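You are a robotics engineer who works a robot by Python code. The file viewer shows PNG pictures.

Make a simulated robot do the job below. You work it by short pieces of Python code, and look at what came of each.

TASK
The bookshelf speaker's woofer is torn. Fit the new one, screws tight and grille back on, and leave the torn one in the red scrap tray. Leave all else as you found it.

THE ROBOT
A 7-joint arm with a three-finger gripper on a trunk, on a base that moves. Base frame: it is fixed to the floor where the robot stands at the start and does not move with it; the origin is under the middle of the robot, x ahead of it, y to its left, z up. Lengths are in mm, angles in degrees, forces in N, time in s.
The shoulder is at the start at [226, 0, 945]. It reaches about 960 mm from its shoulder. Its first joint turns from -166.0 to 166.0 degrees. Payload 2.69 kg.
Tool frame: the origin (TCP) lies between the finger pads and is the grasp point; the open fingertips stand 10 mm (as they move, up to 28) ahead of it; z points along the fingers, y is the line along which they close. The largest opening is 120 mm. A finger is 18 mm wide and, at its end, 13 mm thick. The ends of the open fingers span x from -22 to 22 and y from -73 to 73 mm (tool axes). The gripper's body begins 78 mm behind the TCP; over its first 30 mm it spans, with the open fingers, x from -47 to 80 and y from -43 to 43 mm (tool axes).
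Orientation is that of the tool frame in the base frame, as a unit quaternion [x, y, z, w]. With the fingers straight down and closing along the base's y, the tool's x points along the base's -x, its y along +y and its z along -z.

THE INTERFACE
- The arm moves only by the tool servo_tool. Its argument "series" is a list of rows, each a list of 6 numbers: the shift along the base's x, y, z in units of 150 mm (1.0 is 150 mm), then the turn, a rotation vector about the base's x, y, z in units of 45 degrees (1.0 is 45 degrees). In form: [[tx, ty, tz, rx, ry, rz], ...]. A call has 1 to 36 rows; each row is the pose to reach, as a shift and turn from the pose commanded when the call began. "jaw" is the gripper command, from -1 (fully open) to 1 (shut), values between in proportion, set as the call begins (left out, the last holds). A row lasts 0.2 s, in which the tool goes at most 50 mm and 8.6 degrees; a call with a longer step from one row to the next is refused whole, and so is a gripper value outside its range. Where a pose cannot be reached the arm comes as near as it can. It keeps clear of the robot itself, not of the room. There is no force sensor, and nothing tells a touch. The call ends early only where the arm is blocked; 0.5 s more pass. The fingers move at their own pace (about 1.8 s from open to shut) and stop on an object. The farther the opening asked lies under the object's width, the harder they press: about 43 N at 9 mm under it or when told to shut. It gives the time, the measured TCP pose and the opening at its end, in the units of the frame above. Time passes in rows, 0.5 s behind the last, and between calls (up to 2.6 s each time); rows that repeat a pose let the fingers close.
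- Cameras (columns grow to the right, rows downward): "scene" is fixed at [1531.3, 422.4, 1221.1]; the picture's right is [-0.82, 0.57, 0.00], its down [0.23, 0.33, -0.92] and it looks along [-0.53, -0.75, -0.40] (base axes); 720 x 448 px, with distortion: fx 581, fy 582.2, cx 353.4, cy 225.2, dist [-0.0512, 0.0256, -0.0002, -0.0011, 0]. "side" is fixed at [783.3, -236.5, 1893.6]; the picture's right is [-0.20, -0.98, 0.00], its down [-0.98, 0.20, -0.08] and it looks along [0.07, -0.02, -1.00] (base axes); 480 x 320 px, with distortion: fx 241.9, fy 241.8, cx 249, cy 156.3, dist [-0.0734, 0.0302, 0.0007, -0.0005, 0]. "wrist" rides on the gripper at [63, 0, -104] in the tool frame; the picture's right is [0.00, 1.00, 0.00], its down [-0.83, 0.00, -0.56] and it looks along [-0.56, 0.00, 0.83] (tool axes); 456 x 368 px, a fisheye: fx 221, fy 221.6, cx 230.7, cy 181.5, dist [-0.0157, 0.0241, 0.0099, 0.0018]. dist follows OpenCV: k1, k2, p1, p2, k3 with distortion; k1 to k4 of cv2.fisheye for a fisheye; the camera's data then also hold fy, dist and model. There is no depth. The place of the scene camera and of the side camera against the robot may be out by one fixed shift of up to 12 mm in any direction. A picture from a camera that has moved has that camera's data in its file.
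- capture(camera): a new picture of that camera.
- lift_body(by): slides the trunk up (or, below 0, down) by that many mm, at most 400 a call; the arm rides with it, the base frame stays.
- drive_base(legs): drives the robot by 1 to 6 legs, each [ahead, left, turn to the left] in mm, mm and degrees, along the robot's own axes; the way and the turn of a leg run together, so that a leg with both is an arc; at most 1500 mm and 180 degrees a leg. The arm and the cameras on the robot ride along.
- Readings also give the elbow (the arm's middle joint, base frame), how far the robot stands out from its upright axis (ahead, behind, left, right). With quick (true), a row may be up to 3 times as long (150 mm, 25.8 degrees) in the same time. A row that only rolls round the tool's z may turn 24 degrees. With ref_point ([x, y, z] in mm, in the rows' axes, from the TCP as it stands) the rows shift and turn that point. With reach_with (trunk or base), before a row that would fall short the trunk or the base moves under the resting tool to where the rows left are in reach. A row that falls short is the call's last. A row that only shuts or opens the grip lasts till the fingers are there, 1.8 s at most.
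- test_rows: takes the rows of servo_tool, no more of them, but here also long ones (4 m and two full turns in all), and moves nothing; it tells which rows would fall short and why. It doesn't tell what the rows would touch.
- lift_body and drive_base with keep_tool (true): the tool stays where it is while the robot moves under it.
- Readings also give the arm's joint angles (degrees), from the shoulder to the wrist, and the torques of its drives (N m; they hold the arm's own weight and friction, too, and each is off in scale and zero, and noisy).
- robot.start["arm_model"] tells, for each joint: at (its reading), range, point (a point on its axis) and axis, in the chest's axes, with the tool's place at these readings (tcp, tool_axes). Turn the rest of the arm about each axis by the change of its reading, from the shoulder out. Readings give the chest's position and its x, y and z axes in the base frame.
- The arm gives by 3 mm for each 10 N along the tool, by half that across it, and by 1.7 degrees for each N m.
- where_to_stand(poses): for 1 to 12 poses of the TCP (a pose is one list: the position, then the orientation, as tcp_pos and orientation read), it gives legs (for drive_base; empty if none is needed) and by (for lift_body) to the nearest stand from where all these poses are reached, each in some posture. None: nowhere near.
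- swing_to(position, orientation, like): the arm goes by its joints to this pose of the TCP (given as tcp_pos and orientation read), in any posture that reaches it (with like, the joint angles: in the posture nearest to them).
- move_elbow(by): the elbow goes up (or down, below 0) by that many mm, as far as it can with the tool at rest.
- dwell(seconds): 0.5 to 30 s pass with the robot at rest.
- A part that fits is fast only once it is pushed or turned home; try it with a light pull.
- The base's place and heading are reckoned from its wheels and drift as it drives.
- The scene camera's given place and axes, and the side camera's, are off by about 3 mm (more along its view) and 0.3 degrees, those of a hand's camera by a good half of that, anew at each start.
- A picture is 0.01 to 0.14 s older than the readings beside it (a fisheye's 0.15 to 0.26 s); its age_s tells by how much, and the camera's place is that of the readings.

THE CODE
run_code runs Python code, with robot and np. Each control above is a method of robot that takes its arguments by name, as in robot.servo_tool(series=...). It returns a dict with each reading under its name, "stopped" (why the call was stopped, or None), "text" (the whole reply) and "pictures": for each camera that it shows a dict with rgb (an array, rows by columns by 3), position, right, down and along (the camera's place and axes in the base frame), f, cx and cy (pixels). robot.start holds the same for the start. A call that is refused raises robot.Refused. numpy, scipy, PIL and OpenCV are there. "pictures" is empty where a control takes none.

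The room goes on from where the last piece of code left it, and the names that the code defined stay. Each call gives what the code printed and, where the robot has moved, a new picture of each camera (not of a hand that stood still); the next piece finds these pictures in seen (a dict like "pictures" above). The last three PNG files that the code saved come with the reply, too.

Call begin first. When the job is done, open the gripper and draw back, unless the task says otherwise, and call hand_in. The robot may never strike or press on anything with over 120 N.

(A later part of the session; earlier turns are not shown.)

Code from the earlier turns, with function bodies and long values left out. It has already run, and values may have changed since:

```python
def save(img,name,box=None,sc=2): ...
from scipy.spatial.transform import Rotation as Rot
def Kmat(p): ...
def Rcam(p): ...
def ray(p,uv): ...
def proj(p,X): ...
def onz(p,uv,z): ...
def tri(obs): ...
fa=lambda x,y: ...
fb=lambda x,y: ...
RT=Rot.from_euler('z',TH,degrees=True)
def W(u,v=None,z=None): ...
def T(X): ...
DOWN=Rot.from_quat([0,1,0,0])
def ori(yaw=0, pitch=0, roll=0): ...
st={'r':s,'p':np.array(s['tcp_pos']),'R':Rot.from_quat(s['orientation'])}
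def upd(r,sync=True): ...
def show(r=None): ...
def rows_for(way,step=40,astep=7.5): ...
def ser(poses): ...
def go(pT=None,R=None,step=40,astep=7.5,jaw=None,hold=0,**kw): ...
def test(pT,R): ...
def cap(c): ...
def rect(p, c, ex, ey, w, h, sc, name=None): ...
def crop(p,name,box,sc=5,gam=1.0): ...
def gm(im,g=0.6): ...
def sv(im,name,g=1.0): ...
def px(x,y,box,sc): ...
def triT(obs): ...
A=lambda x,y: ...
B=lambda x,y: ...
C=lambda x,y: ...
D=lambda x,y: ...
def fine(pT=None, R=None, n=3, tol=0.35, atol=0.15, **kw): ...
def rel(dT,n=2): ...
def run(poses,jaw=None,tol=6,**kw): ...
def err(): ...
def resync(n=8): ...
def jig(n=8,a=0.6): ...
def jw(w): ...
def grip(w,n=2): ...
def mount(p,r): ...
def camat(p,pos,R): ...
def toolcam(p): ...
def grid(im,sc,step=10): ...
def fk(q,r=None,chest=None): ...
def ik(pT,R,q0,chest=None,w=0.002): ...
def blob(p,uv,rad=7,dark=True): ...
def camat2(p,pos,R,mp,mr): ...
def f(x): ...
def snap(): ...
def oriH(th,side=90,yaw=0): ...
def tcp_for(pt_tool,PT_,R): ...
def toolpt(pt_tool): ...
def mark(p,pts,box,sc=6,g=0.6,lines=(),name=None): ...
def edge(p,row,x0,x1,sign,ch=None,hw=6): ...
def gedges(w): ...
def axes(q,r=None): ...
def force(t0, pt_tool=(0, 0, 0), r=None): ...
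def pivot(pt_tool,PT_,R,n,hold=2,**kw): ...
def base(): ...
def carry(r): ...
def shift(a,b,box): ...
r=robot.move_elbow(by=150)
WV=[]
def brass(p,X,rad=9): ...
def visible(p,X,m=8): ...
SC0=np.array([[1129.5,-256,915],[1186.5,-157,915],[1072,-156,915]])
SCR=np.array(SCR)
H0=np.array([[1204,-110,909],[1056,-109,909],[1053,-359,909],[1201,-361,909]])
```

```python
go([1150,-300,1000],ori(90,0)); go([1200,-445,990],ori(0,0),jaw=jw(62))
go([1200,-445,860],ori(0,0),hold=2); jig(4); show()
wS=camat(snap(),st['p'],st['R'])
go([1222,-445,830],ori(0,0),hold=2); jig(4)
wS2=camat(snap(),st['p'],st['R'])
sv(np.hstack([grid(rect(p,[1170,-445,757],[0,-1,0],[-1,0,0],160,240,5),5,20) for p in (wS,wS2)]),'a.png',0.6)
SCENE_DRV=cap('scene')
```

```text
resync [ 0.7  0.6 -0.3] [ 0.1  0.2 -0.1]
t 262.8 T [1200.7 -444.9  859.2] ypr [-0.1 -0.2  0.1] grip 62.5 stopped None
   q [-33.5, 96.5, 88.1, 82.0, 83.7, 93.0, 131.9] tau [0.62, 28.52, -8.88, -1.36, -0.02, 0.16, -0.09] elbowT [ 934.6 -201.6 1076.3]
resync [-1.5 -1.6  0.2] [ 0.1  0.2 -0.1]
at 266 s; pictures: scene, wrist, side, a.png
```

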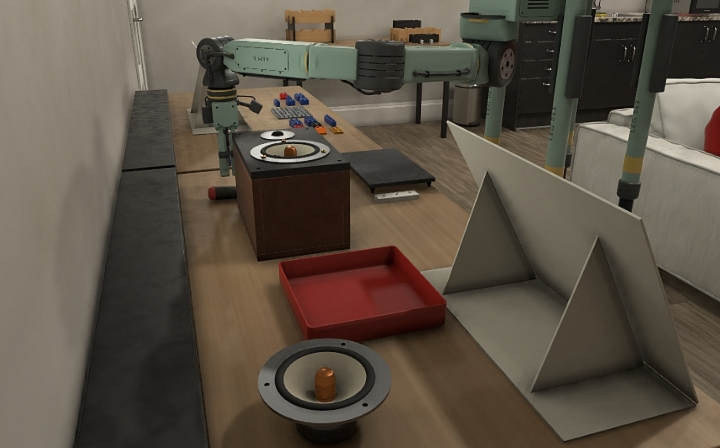

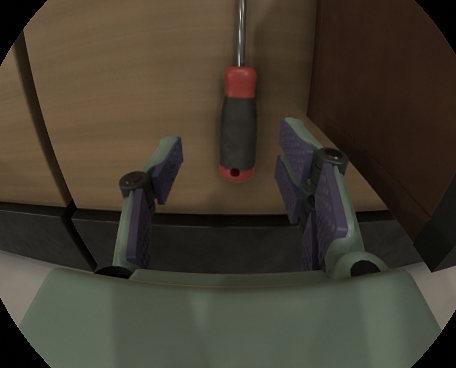

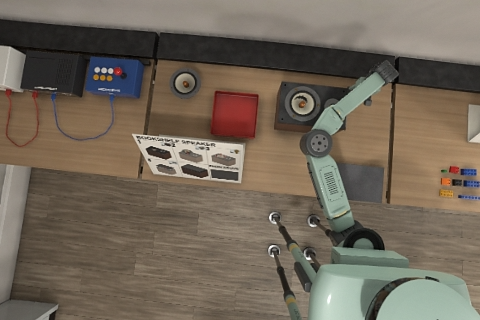

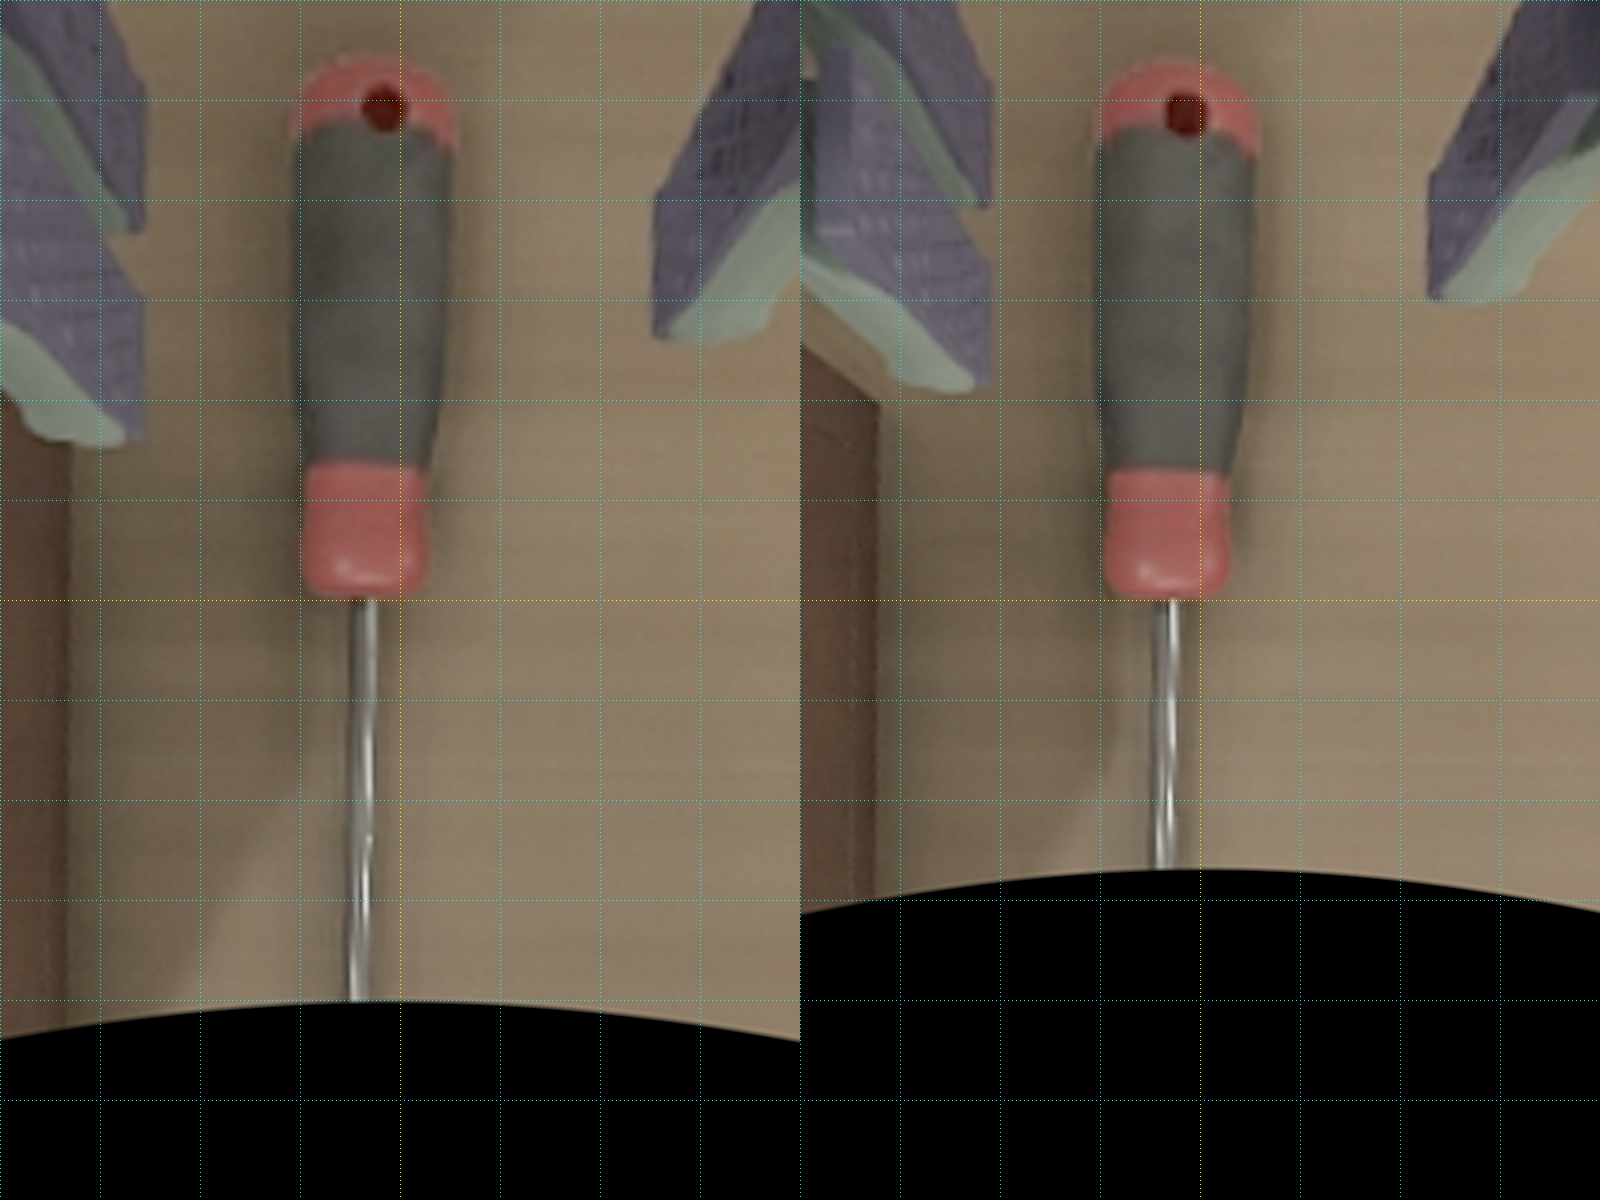

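```python
Rd=ori(-1,0)
go([1232,-439.6,810],Rd,jaw=jw(52),hold=2)
go([1232,-439.6,775.5],Rd,step=10,hold=2); print(err()); t1=np.array(st['r']['joint torques'])
grip(26,3); grip(0,4); show(); print(err(),force(t1))
w=camat(snap(),st['p'],st['R']); i1=mark(w,[],(150,0,330,280),3,g=0.6)
DRV_PICK=T(st['p']).copy()
go([1232,-439.6,800],Rd,step=8); go([1232,-445,860],Rd,step=20,hold=1)
w=camat(snap(),st['p'],st['R']); i2=mark(w,[],(150,0,330,280),3,g=0.6)
sv(np.hstack([i1,i2]),'a.png'); show()
```

```text
(array([2.7, 0.1, 0.3]), array([ 0. , -0.1,  0. ]))
t 270.0 T [1234.6 -439.3  775.9] ypr [-1.   0.1  0. ] grip 33.7 stopped None
   q [-30.2, 90.2, 93.5, 74.0, 88.9, 86.6, 137.7] tau [0.3, 30.34, -8.17, -0.96, -0.03, 0.11, -0.07] elbowT [ 946.4 -219.  1030.3]
(array([2.6, 0.3, 0.4]), array([ 0. , -0.1,  0. ])) [-0.2  0.2 -0.7]
t 272.4 T [1231.7 -443.4  862.5] ypr [-1.1  0.1 -0.1] grip 33.7 stopped None
   q [-29.5, 96.7, 88.9, 73.2, 84.0, 92.8, 137.7] tau [0.39, 31.33, -8.97, -1.85, -0.11, 0.26, -0.04] elbowT [ 945.1 -224.8 1074.7]
at 272 s; pictures: scene, wrist, side, a.png
```

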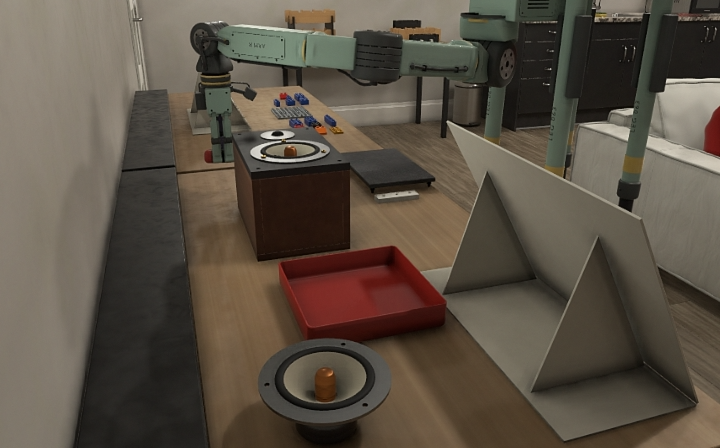

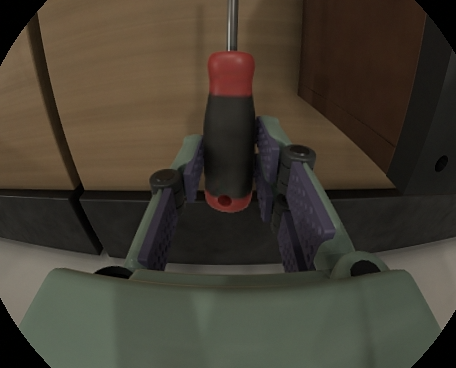

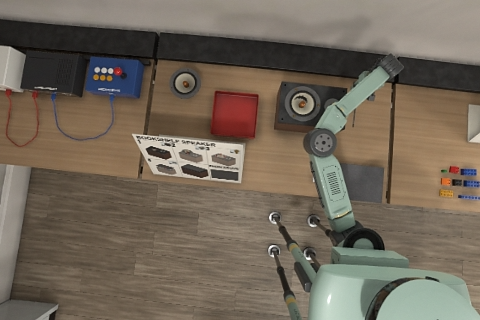

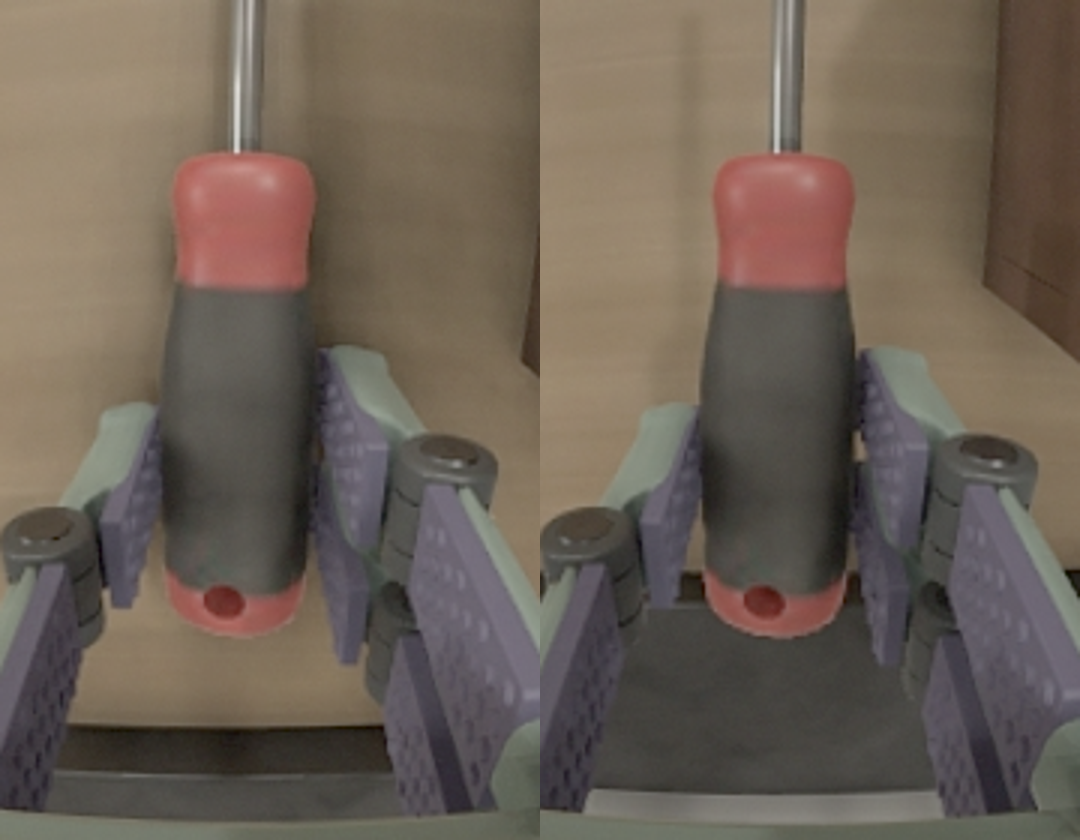

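```python
go([1200,-445,990],Rd); go([1000,-300,990],ori(90,0)); go([950,-200,990],ori(180,0)); show()
carry(robot.drive_base(legs=[[-200,0,0]]))
go([745,-150,830],ori(180,0),hold=2); jig(4); show()
w=camat(snap(),st['p'],st['R'])
sv(grid(rect(w,[780,-150,742],[0,-1,0],[-1,0,0],440,260,3.5),3.5,20),'a.png',0.8)
```

```text
t 279.3 T [ 951.7 -198.2  990.4] ypr [-179.8    0.2    0.1] grip 33.7 stopped None
   q [-93.1, 111.5, 69.9, 119.5, 61.1, 95.8, -31.4] tau [1.13, 18.45, -7.1, -5.36, -0.12, 0.16, -0.01] elbowT [ 634.1  -41.2 1176.4]
t 281.2 T [ 753.5 -202.9  991. ] ypr [179.9   0.2  -0.1] grip 33.7 stopped None
   q [-93.1, 111.6, 69.8, 119.6, 61.2, 95.8, -31.3] tau [0.18, 17.67, -7.72, -4.73, 0.07, -0.09, -0.07] elbowT [ 429.2  -42.3 1174.1]
base [ 197.7 -376.9] -16.7 chest z 1031.6 [-608.0, 5.0]
resync [0.9 0.  0.8] [ 0.1  0.2 -0.1]
t 285.5 T [ 746.2 -149.8  830.9] ypr [179.9   0.2  -0.1] grip 33.7 stopped None
   q [-96.8, 100.2, 89.7, 124.4, 81.2, 84.7, -26.6] tau [0.79, 19.54, -8.35, -2.12, -0.04, -0.03, -0.12] elbowT [ 409.1  -17.2 1097.3]
at 286 s; pictures: scene, wrist, side, a.png
```

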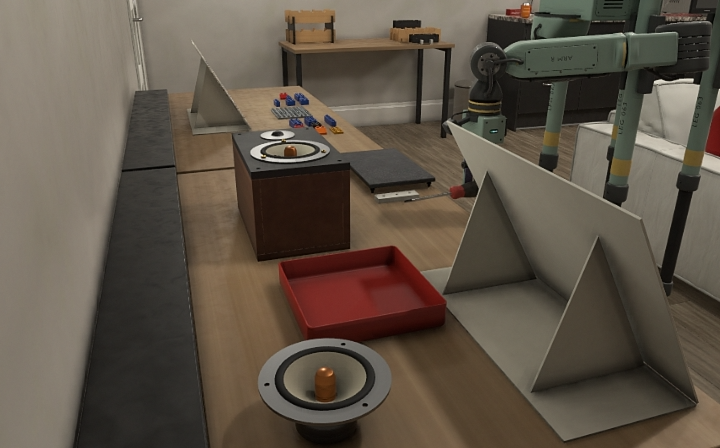

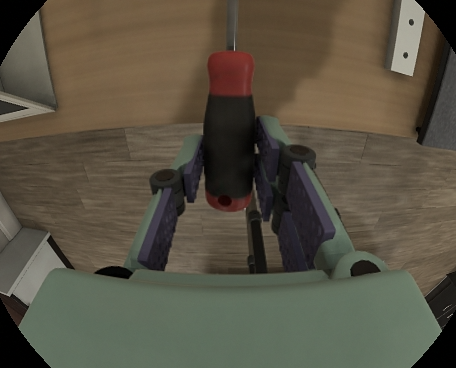

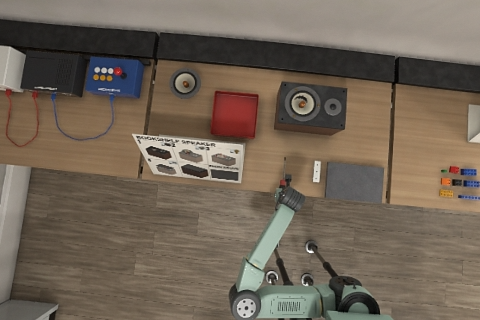

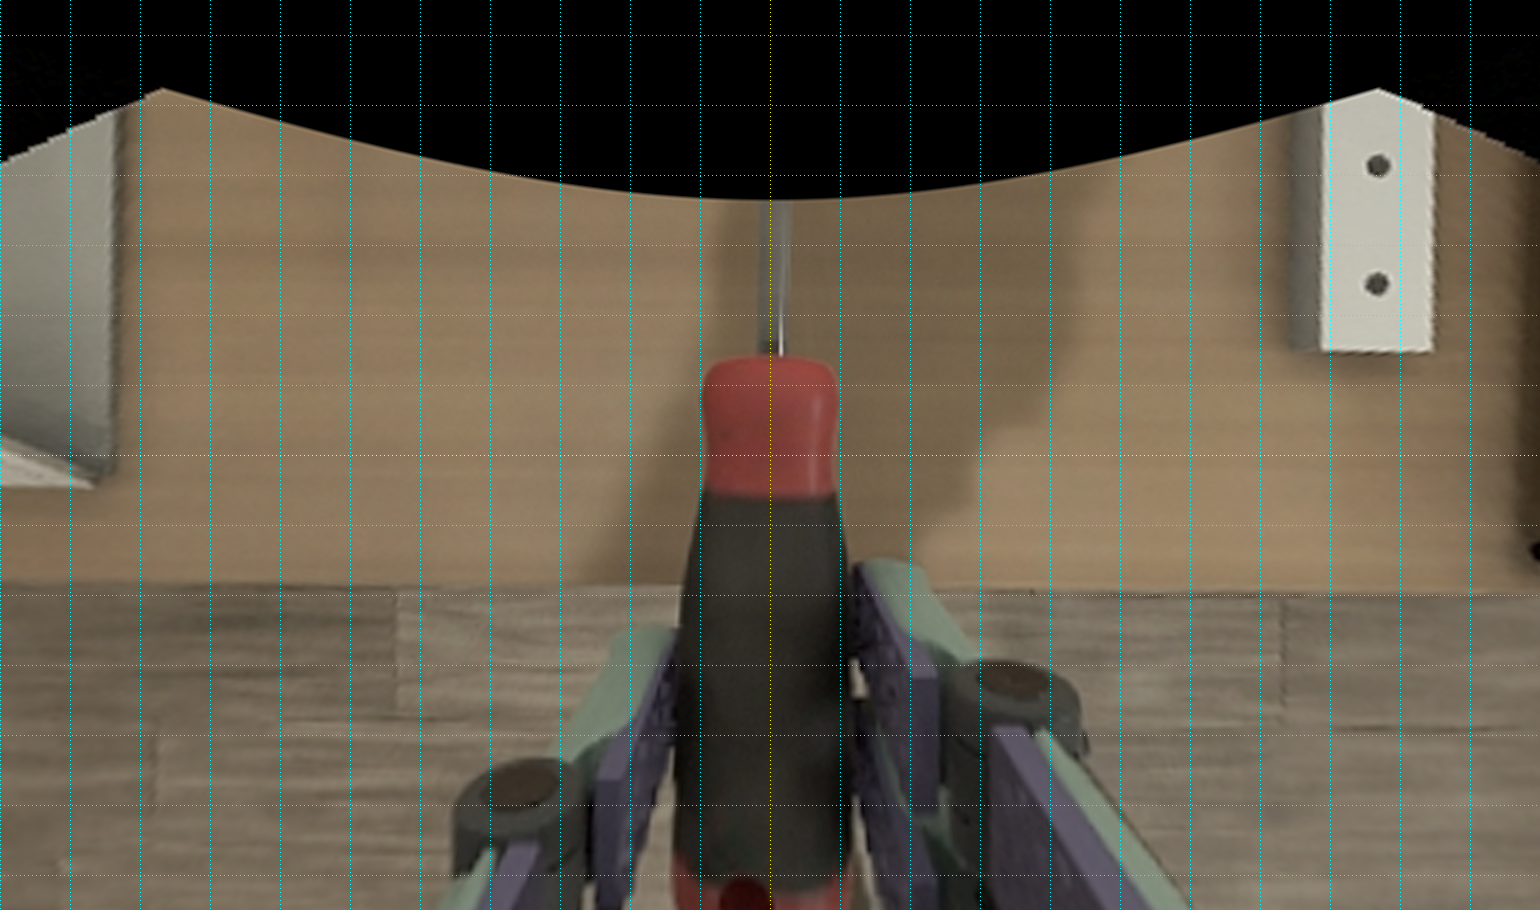

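```python
Rp=ori(180,0)
go([745.8,-150,782],Rp,step=12,hold=2); go([745.8,-150,780],Rp,hold=2); t1=np.array(st['r']['joint torques'])
for z in np.arange(778,771,-1.):
    go([745.8,-150,z],Rp,hold=3); F=force(t1,[10,0,18]); print(z,err(),F)
    if F[2]<-2.5: break
w=camat(snap(),st['p'],st['R']); i1=mark(w,[],(150,0,330,280),3,g=0.6)
grip(39,4); show()
w=camat(snap(),st['p'],st['R']); i2=mark(w,[],(150,0,330,280),3,g=0.6)
sv(np.hstack([i1,i2]),'a.png')
```

```text
778.0 (array([ 0.9,  0.9, -1.1]), array([-0.2, -0.1, -0.1])) [0.1 0.  0.9]
777.0 (array([ 0.9,  0.9, -0.4]), array([-0.1, -0.1, -0.1])) [ 0.1 -0.   0.1]
776.0 (array([0.3, 0.6, 1. ]), array([-0.2, -0.1, -0.1])) [ 0.4  0.1 -2.3]
775.0 (array([0.3, 0.6, 2. ]), array([-0.1, -0.1, -0.1])) [ 0.3  0.  -3.9]
t 292.5 T [ 745.3 -149.9  774.1] ypr [-179.8   -0.1    0.1] grip 38.9 stopped None
   q [-96.3, 96.6, 96.9, 124.9, 88.5, 80.3, -27.8] tau [0.47, 20.24, -7.75, -0.96, -0.09, 0.02, -0.07] elbowT [ 411.7  -16.  1068.1]
at 293 s; pictures: scene, wrist, side, a.png
```

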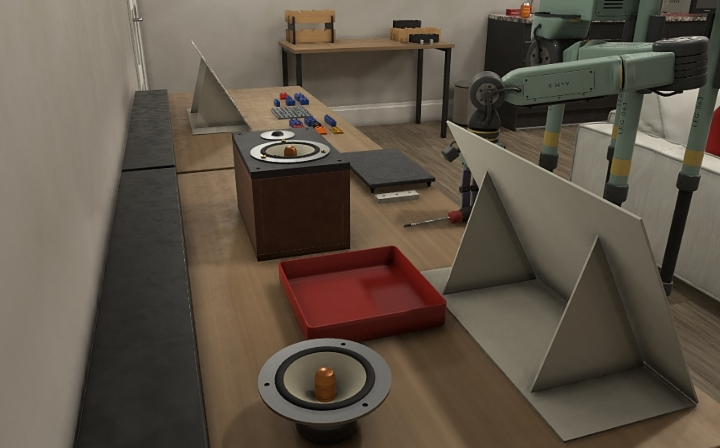

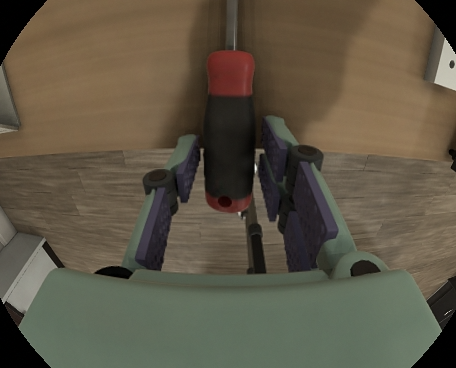

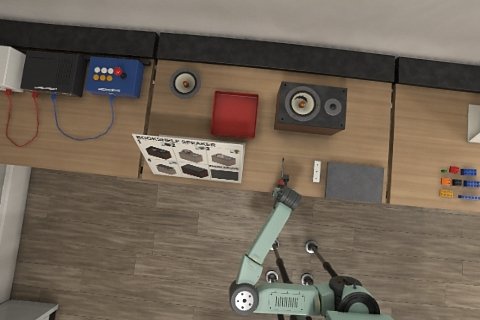

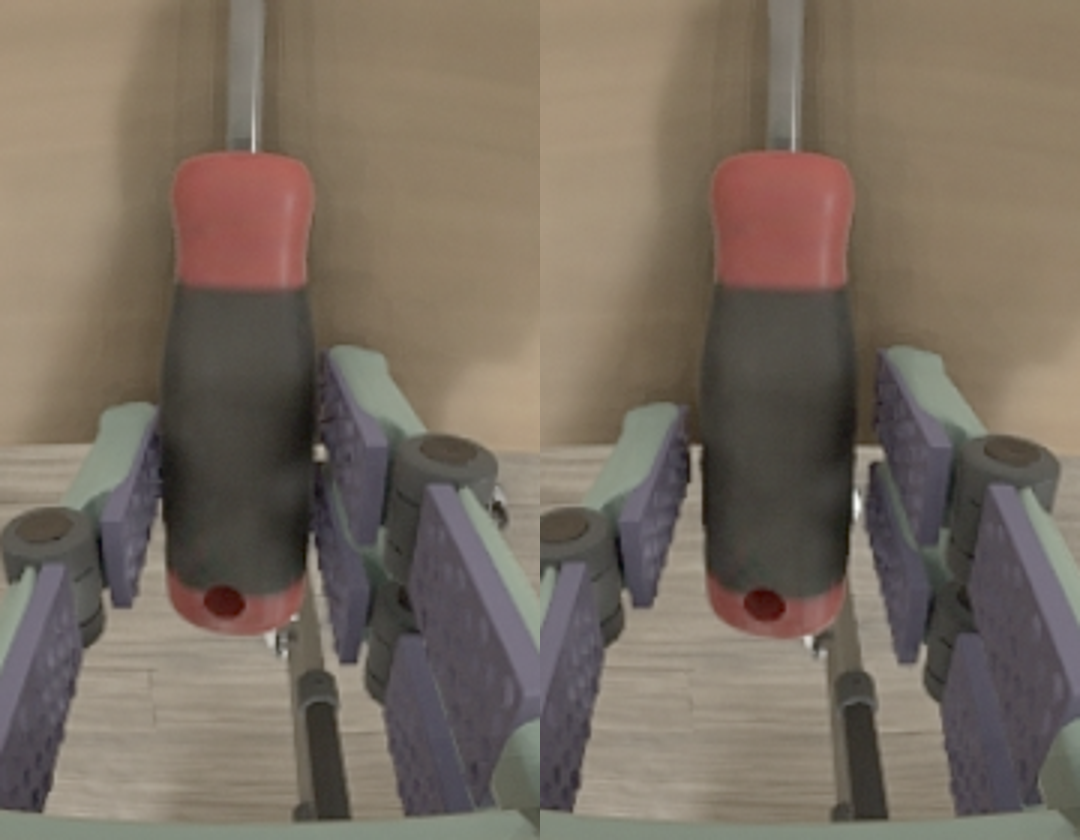

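```python
grip(60,3); go([745.8,-150,860],Rp,step=15)
carry(robot.drive_base(legs=[[-170,0,0]]))
def oriA(th,yaw=0): # camera on top, fingers th degrees below level
    return RT*Rot.from_euler('z',yaw,degrees=True)*Rot.from_euler('y',-(90-th),degrees=True)*Rot.from_euler('z',180,degrees=True)*DOWN
DV=[]
go([740,-150,840],oriA(70),hold=2); jig(4); DV.append(camat(snap(),st['p'],st['R'])); show()
carry(robot.lift_body(by=-30))
print(test([660,-150,800],oriA(0)))
```

```text
t 297.3 T [ 571.8 -151.1  860.7] ypr [180.   -0.2   0.1] grip 60.3 stopped None
   q [-97.7, 101.8, 85.7, 124.1, 77.8, 86.6, -26.2] tau [0.54, 19.63, -8.04, -2.52, -0.07, 0.04, -0.04] elbowT [ 232.4  -19.9 1109.1]
base [  22.1 -375.7] -16.9 chest z 1031.2 [-608.0, 5.0]
resync [ 0.4 -0.7 -0.1] [-0.2  0.1 -0.1]
t 301.0 T [ 740.4 -150.6  840.2] ypr [180.  -20.    0.3] grip 60.3 stopped None
   q [-83.3, 95.4, 89.4, 109.5, 93.5, 70.8, -27.3] tau [0.56, 22.69, -9.56, -1.49, 0.14, -0.7, -0.06] elbowT [ 323.7  -24.9 1065. ]
t 302.1 T [ 741.2 -151.5  810.1] ypr [180.  -20.    0.3] grip 60.3 stopped None
   q [-83.4, 95.2, 89.2, 109.5, 93.6, 71.1, -27.3] tau [0.49, 21.87, -9.1, -1.71, 0.24, -0.83, -0.08] elbowT [ 322.1  -21.1 1032.5]
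base [  20.3 -378.6] -16.9 chest z 1000.9 [-578.0, 35.0]
every row is in reach
at 302 s; pictures: scene, wrist, side
```

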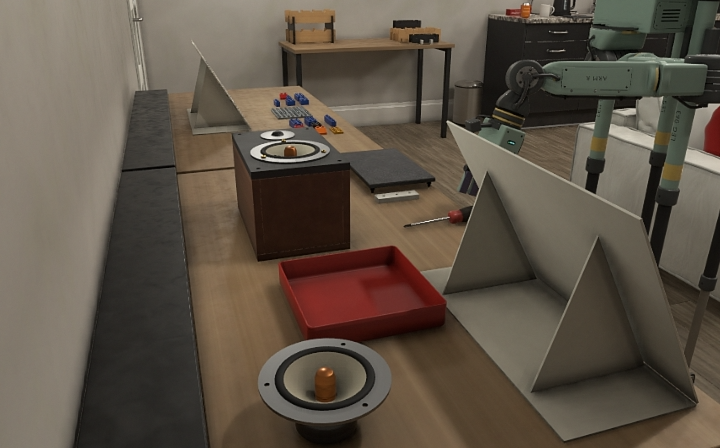

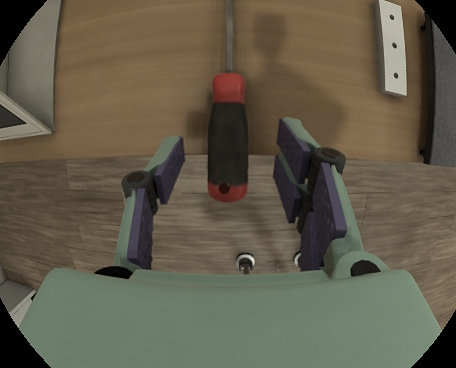

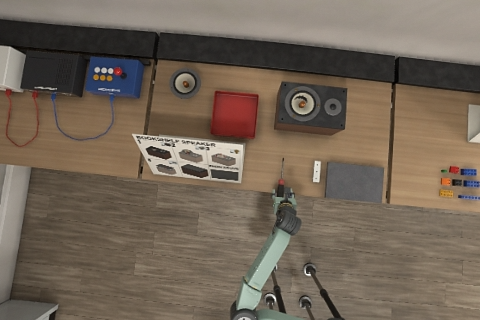

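```python
DV=[]
for P,R in [([780,-150,830],oriA(65)),([720,-150,830],oriA(35)),([660,-150,790],oriA(0)),([660,-150,758],oriA(0))]:
    go(P,R,hold=2); jig(6); DV.append(camat(snap(),st['p'],st['R'])); show()
sv(np.hstack([grid(rect(p,[800,-150,757],[0,-1,0],[-1,0,0],80,240,5),5,20) for p in DV]),'a.png',0.7)
```

```text
resync [-0.5  1.5 -0.4] [ 0.1 -0.1  0.4]
t 306.4 T [ 779.5 -149.   831.5] ypr [-179.6  -25.1   -0.1] grip 60.3 stopped None
   q [-80.5, 95.2, 87.8, 105.9, 95.9, 68.1, -27.7] tau [0.49, 23.67, -9.7, -1.37, 0.21, -0.93, -0.11] elbowT [ 340.6  -29.9 1034.7]
resync [ 0.1  0.5 -1.1] [ 0.   0.2 -0.2]
t 310.7 T [ 719.1 -149.9  829.2] ypr [179.9 -54.8   0. ] grip 60.3 stopped None
   q [-104.7, 80.4, 91.8, 131.0, 127.5, 46.8, -36.2] tau [0.42, 18.45, -8.64, 1.28, 0.44, -1.74, -0.05] elbowT [190.3 -26.3 936.4]
resync [-0.4 -0.6  0. ] [ 0.2 -0.1  0.1]
t 317.3 T [ 658.9 -150.3  791. ] ypr [ 80.2 -89.7 -99.9] grip 60.3 stopped None
   q [-110.8, -21.1, 49.3, 132.0, 116.1, 73.8, 62.4] tau [0.21, -0.66, 5.02, 7.97, -1.56, -1.14, -0.06] elbowT [ 309.7 -467.9  659.7]
resync [-0.5 -0.6  0.5] [-0.2  0.   0.1]
t 321.2 T [ 659.5 -150.3  759.2] ypr [-81.4 -89.9  98.5] grip 60.3 stopped None
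   q [-110.2, -23.5, 46.5, 128.7, 114.3, 74.2, 67.9] tau [0.33, -0.18, 5.54, 7.91, -1.6, -0.86, -0.08] elbowT [ 309.1 -481.   658.7]
at 321 s; pictures: scene, wrist, side, a.png
```

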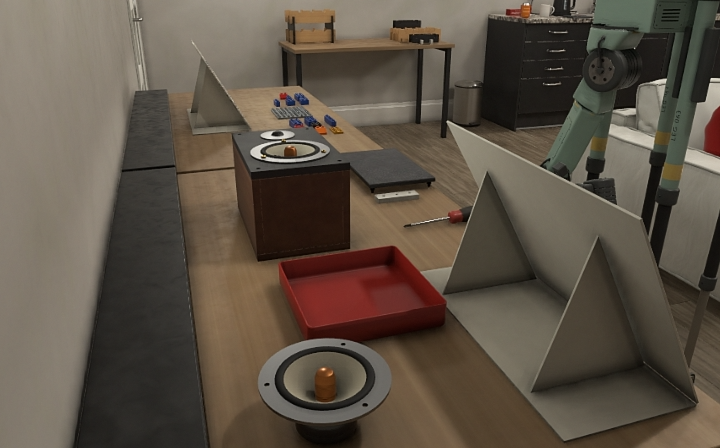

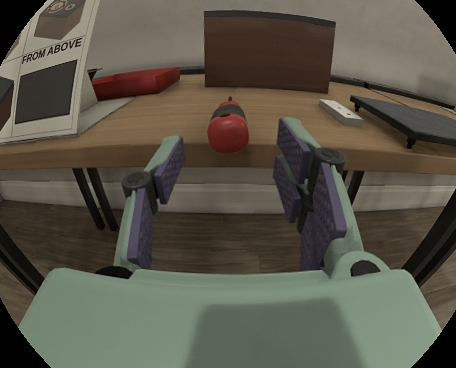

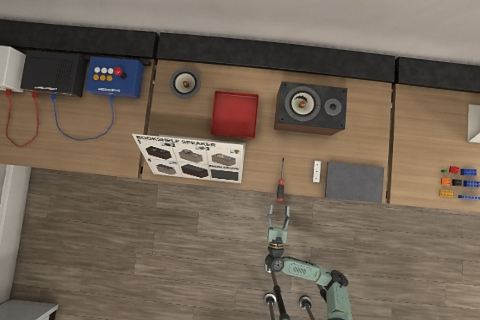

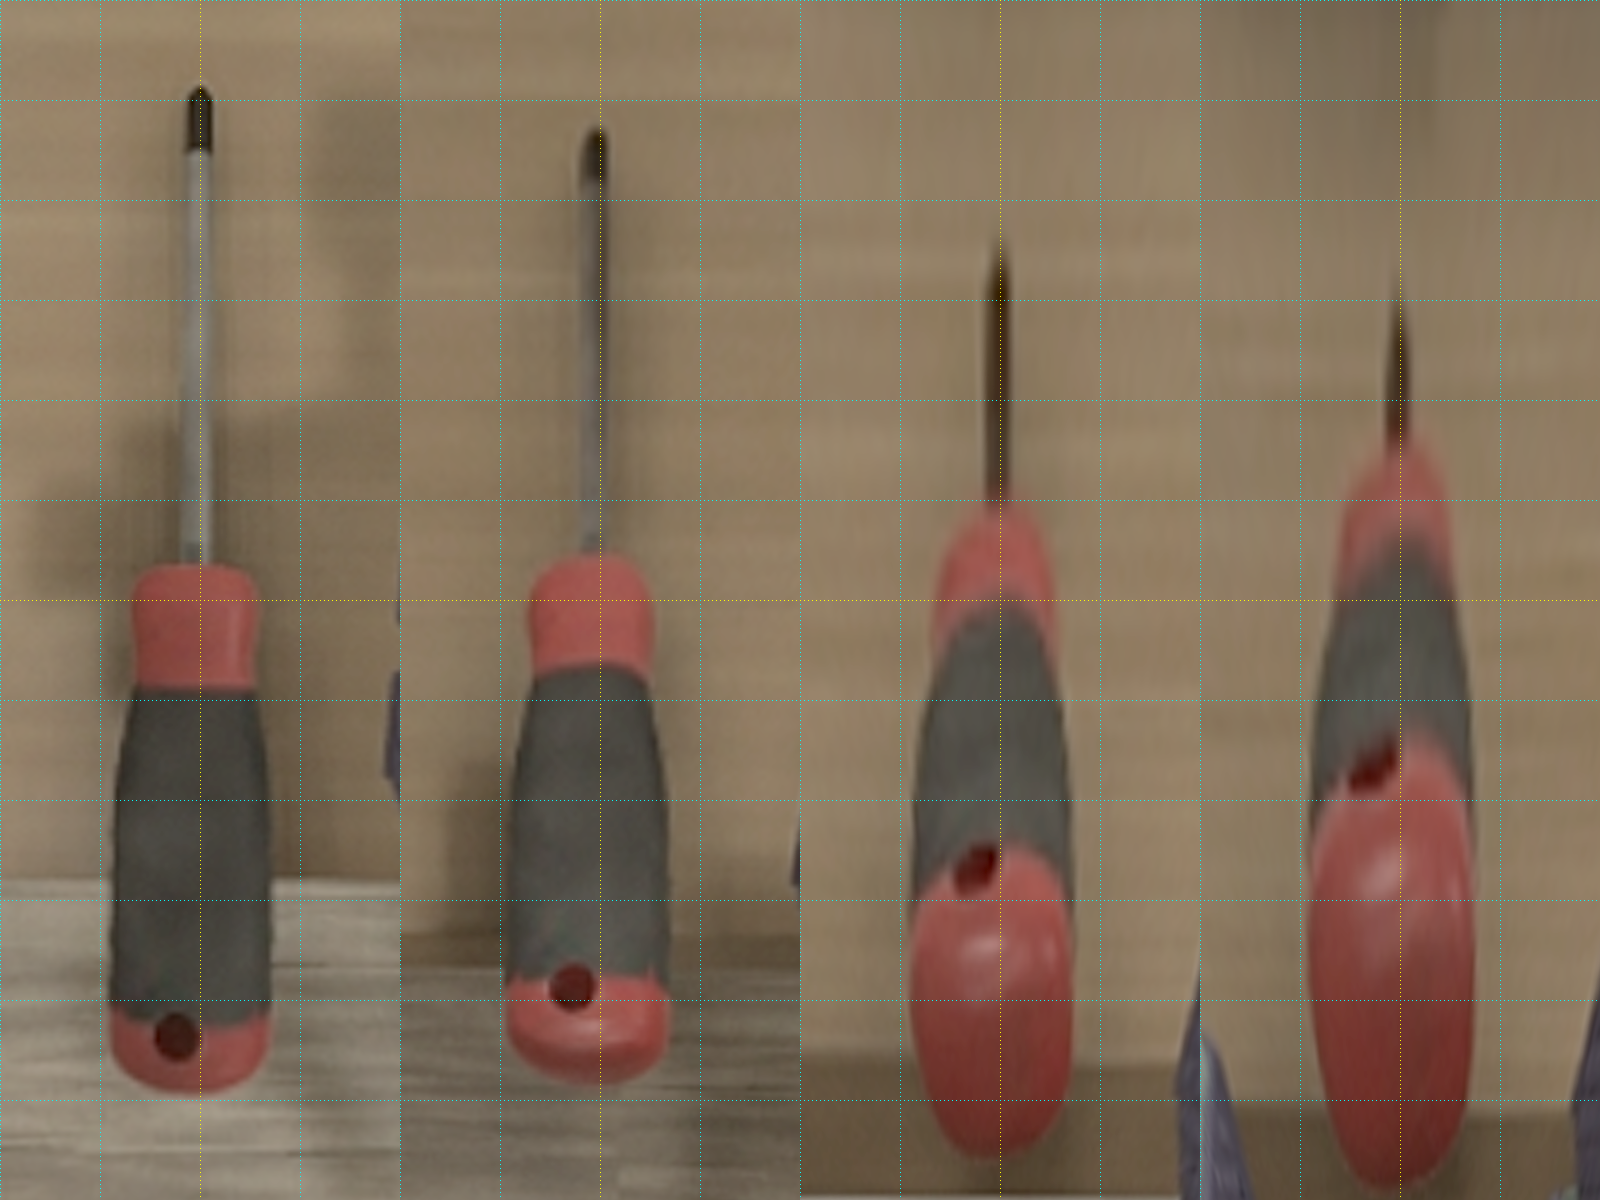

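```python
sS=cap('scene')
a=grid(gm(rect(sS,[830,-147,760],[-1,0,0],[0,0,-1],200,60,8),0.7),8,10)
b=np.hstack([crop(DV[2],None,(195,60,265,160),8,0.6),crop(DV[3],None,(195,75,265,175),8,0.6)])
sv(a,'a.png'); sv(b,'b.png')
for p in DV: print(T(p['position']))
```

```text
[ 791.9 -148.7  952. ]
[ 670.2 -149.6  941.3]
[ 553.8 -151.1  853. ]
[ 553.9 -150.8  821.7]
at 321 s; pictures: a.png, b.png
```

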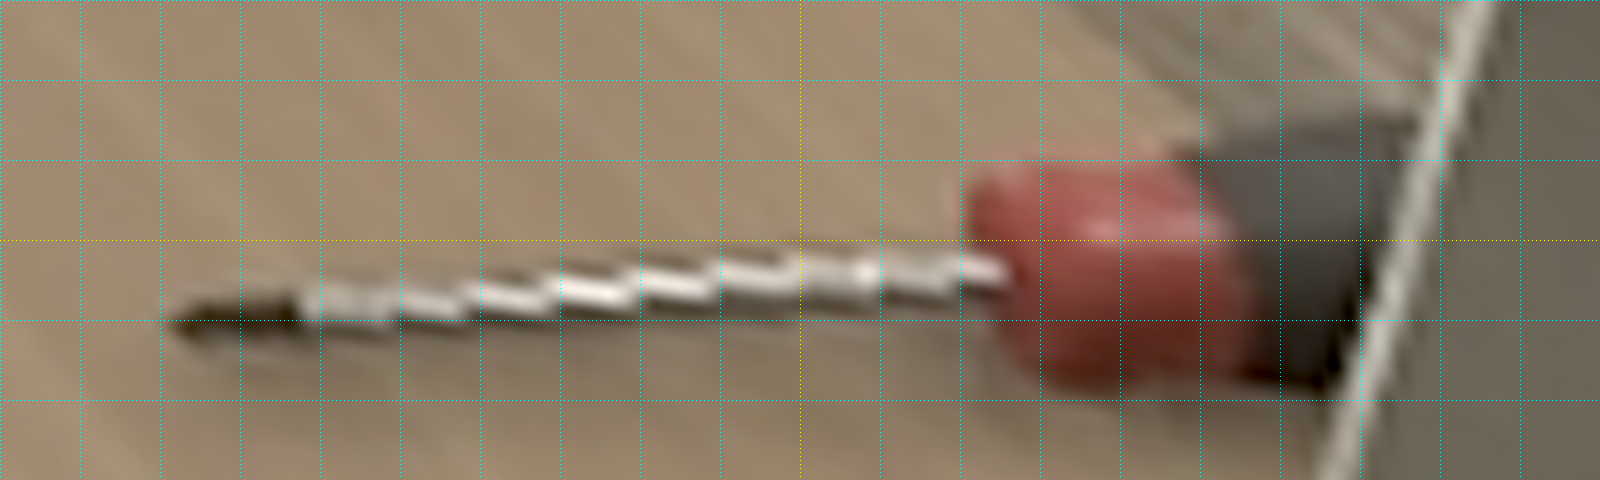

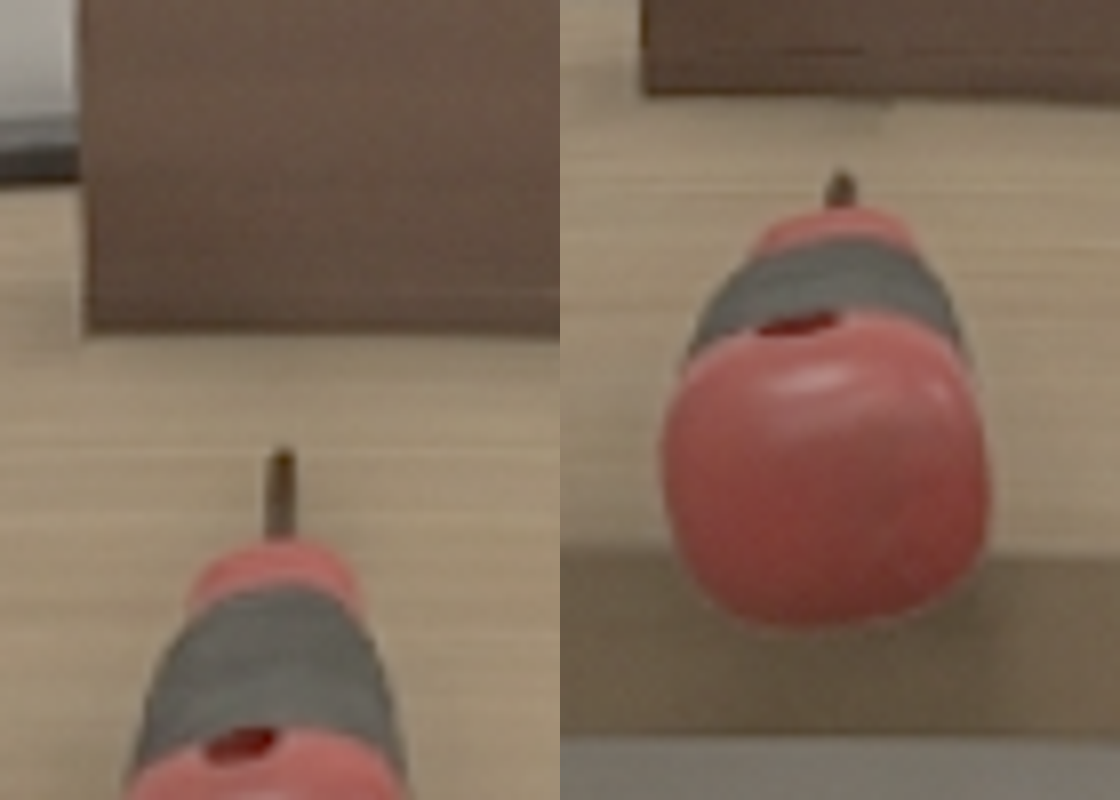

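```python
def unrect(p,c,ex,ey,w,h,sc,x,y):
    P=np.array(c,float)+((x+.5)/sc-w/2)*np.array(ex,float)+((y+.5)/sc-h/2)*np.array(ey,float); return (p,proj(p,W(P)))
U=lambda i,x,y: unrect(DV[i],[800,-150,757],[0,-1,0],[-1,0,0],80,240,5,x-400*i,y)
print('tip',*triT([U(0,200,86),U(1,597,126),(DV[2],px(283,452,(195,60),8)),(DV[3],px(842-560,175,(195,75),8))]))
def onu(p,uv,u):
    d=T(ray(p,uv)); o=T(p['position']); return o+d*(u-o[0])/d[0]
print('butt',onu(DV[3],px(267,471,(195,75),8),711))
print('butt view2',onu(*U(2,992,1000),711))
print('edge',T(onz(*U(0,100,879),742.5)),T(onz(*U(1,450,934),742.5)),onu(DV[3],px(100,553,(195,75),8),742))
```

```text
tip [ 909.6 -149.7  744.7] [array([-0.4,  0.1]), array([0.2, 0. ]), array([-0. , -0.5]), array([0.1, 0.5])]
butt [ 711.  -148.9  759.2]
butt view2 [ 711.  -148.6  762.1]
edge [ 740.5 -128.7  742.5] [ 738.  -117.8  742.5] [ 742.  -129.1  736.6]
at 321 s; pictures: none, as the robot has not moved
```

```python
Ra=oriA(4.2,-0.5)
go([680,-148.2,761.6],Ra,jaw=jw(48),hold=2)
go([709.5,-148.4,759.4],Ra,step=8,hold=2); t1=np.array(st['r']['joint torques']); jig(6,0.8)
go([710.3,-148.4,759.4],Ra,hold=2); print(err(),force(t1))
w=camat(snap(),st['p'],st['R']); i1=mark(w,[toolpt([0,0,z]) for z in (-8,28,100,199)],(170,60,290,260),5,g=0.6)
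grip(36,3); grip(28,4); grip(0,4); show(); print(err(),force(t1))
w=camat(snap(),st['p'],st['R']); i2=mark(w,[toolpt([0,0,z]) for z in (-8,28,100,199)],(170,60,290,260),5,g=0.6)
sv(np.hstack([i1,i2]),'a.png')
```

```text
resync [0.7 0.6 0.2] [ 0.2 -0.2 -0.1]
(array([ 0.3, -0.1,  0. ]), array([-0.2, -0.1, -0.1])) [1.7 0.4 0.1]
t 330.5 T [ 710.6 -148.5  759.4] ypr [-177.3  -85.8    3.2] grip 33.5 stopped None
   q [-109.8, -14.6, 57.3, 125.0, 121.8, 65.9, 58.4] tau [0.78, 1.0, 4.59, 8.68, -1.36, -1.14, -0.07] elbowT [ 299.7 -430.6  646.3]
(array([ 0.3, -0.1,  0. ]), array([-0.2, -0.1, -0.1])) [ 1.   0.1 -0.1]
at 331 s; pictures: scene, wrist, side, a.png
```

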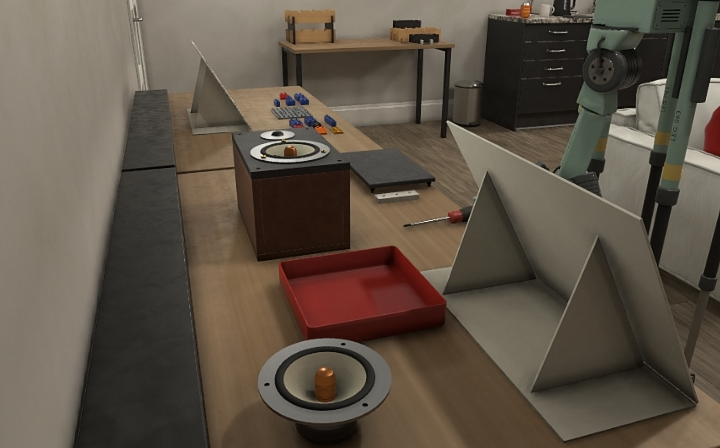

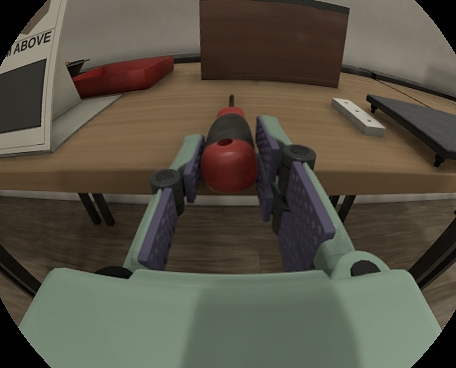

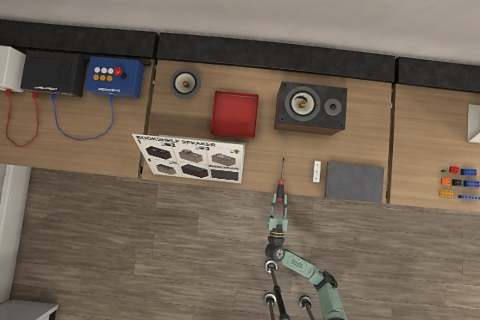

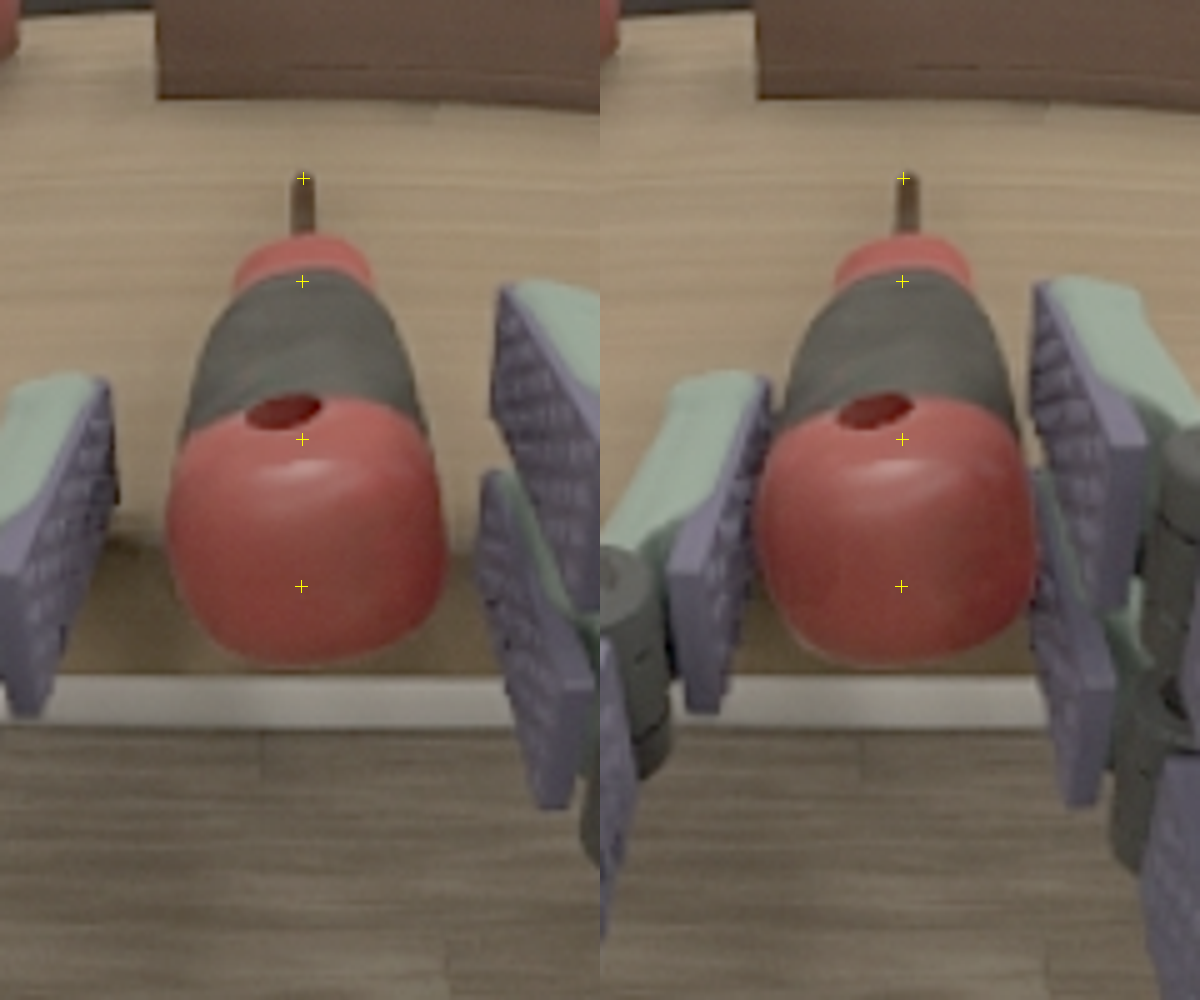

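```python
DRV_AX=(T(st['p']).copy(),st['R'])
go([710.3,-148.4,775],Ra,step=5,hold=1); wd0=snap()
go([720,-150,860],Ra,step=25); show()
go([760,-170,970],oriA(40)); show()
go([780,-200,1020],oriA(90),hold=2); show(); wd1=snap()
sv(np.hstack([mark(p,[T(p['meas'][0]+p['meas'][1].apply([0,0,z])) for z in (-8,28,100,199)],(170,60,290,260),5,g=0.6) for p in (wd0,wd1)]),'a.png')
```

```text
t 333.1 T [ 718.9 -149.6  859.1] ypr [-176.1  -85.7    4.6] grip 33.5 stopped None
   q [-110.2, 8.2, 69.7, 132.9, 128.2, 58.0, 27.3] tau [0.02, 5.57, 0.35, 7.94, -0.93, -2.36, -0.04] elbowT [ 254.4 -305.8  645.1]
t 334.7 T [ 757.8 -171.1  971.2] ypr [-179.6  -50.2    0.4] grip 33.5 stopped None
   q [-75.1, 62.9, 48.7, 122.4, 121.3, 92.7, -22.4] tau [0.17, 22.21, -6.48, 1.83, 0.55, -2.11, -0.03] elbowT [354.7 -62.9 858.6]
t 336.7 T [ 779.1 -201.3 1020.5] ypr [180.   -0.4   0.3] grip 33.5 stopped None
   q [-56.8, 106.1, 70.3, 74.4, 78.9, 112.4, -22.4] tau [0.99, 28.06, -7.3, -2.08, -0.18, 0.1, -0.04] elbowT [ 460.2 -107.3 1109.2]
at 337 s; pictures: scene, wrist, side, a.png
```

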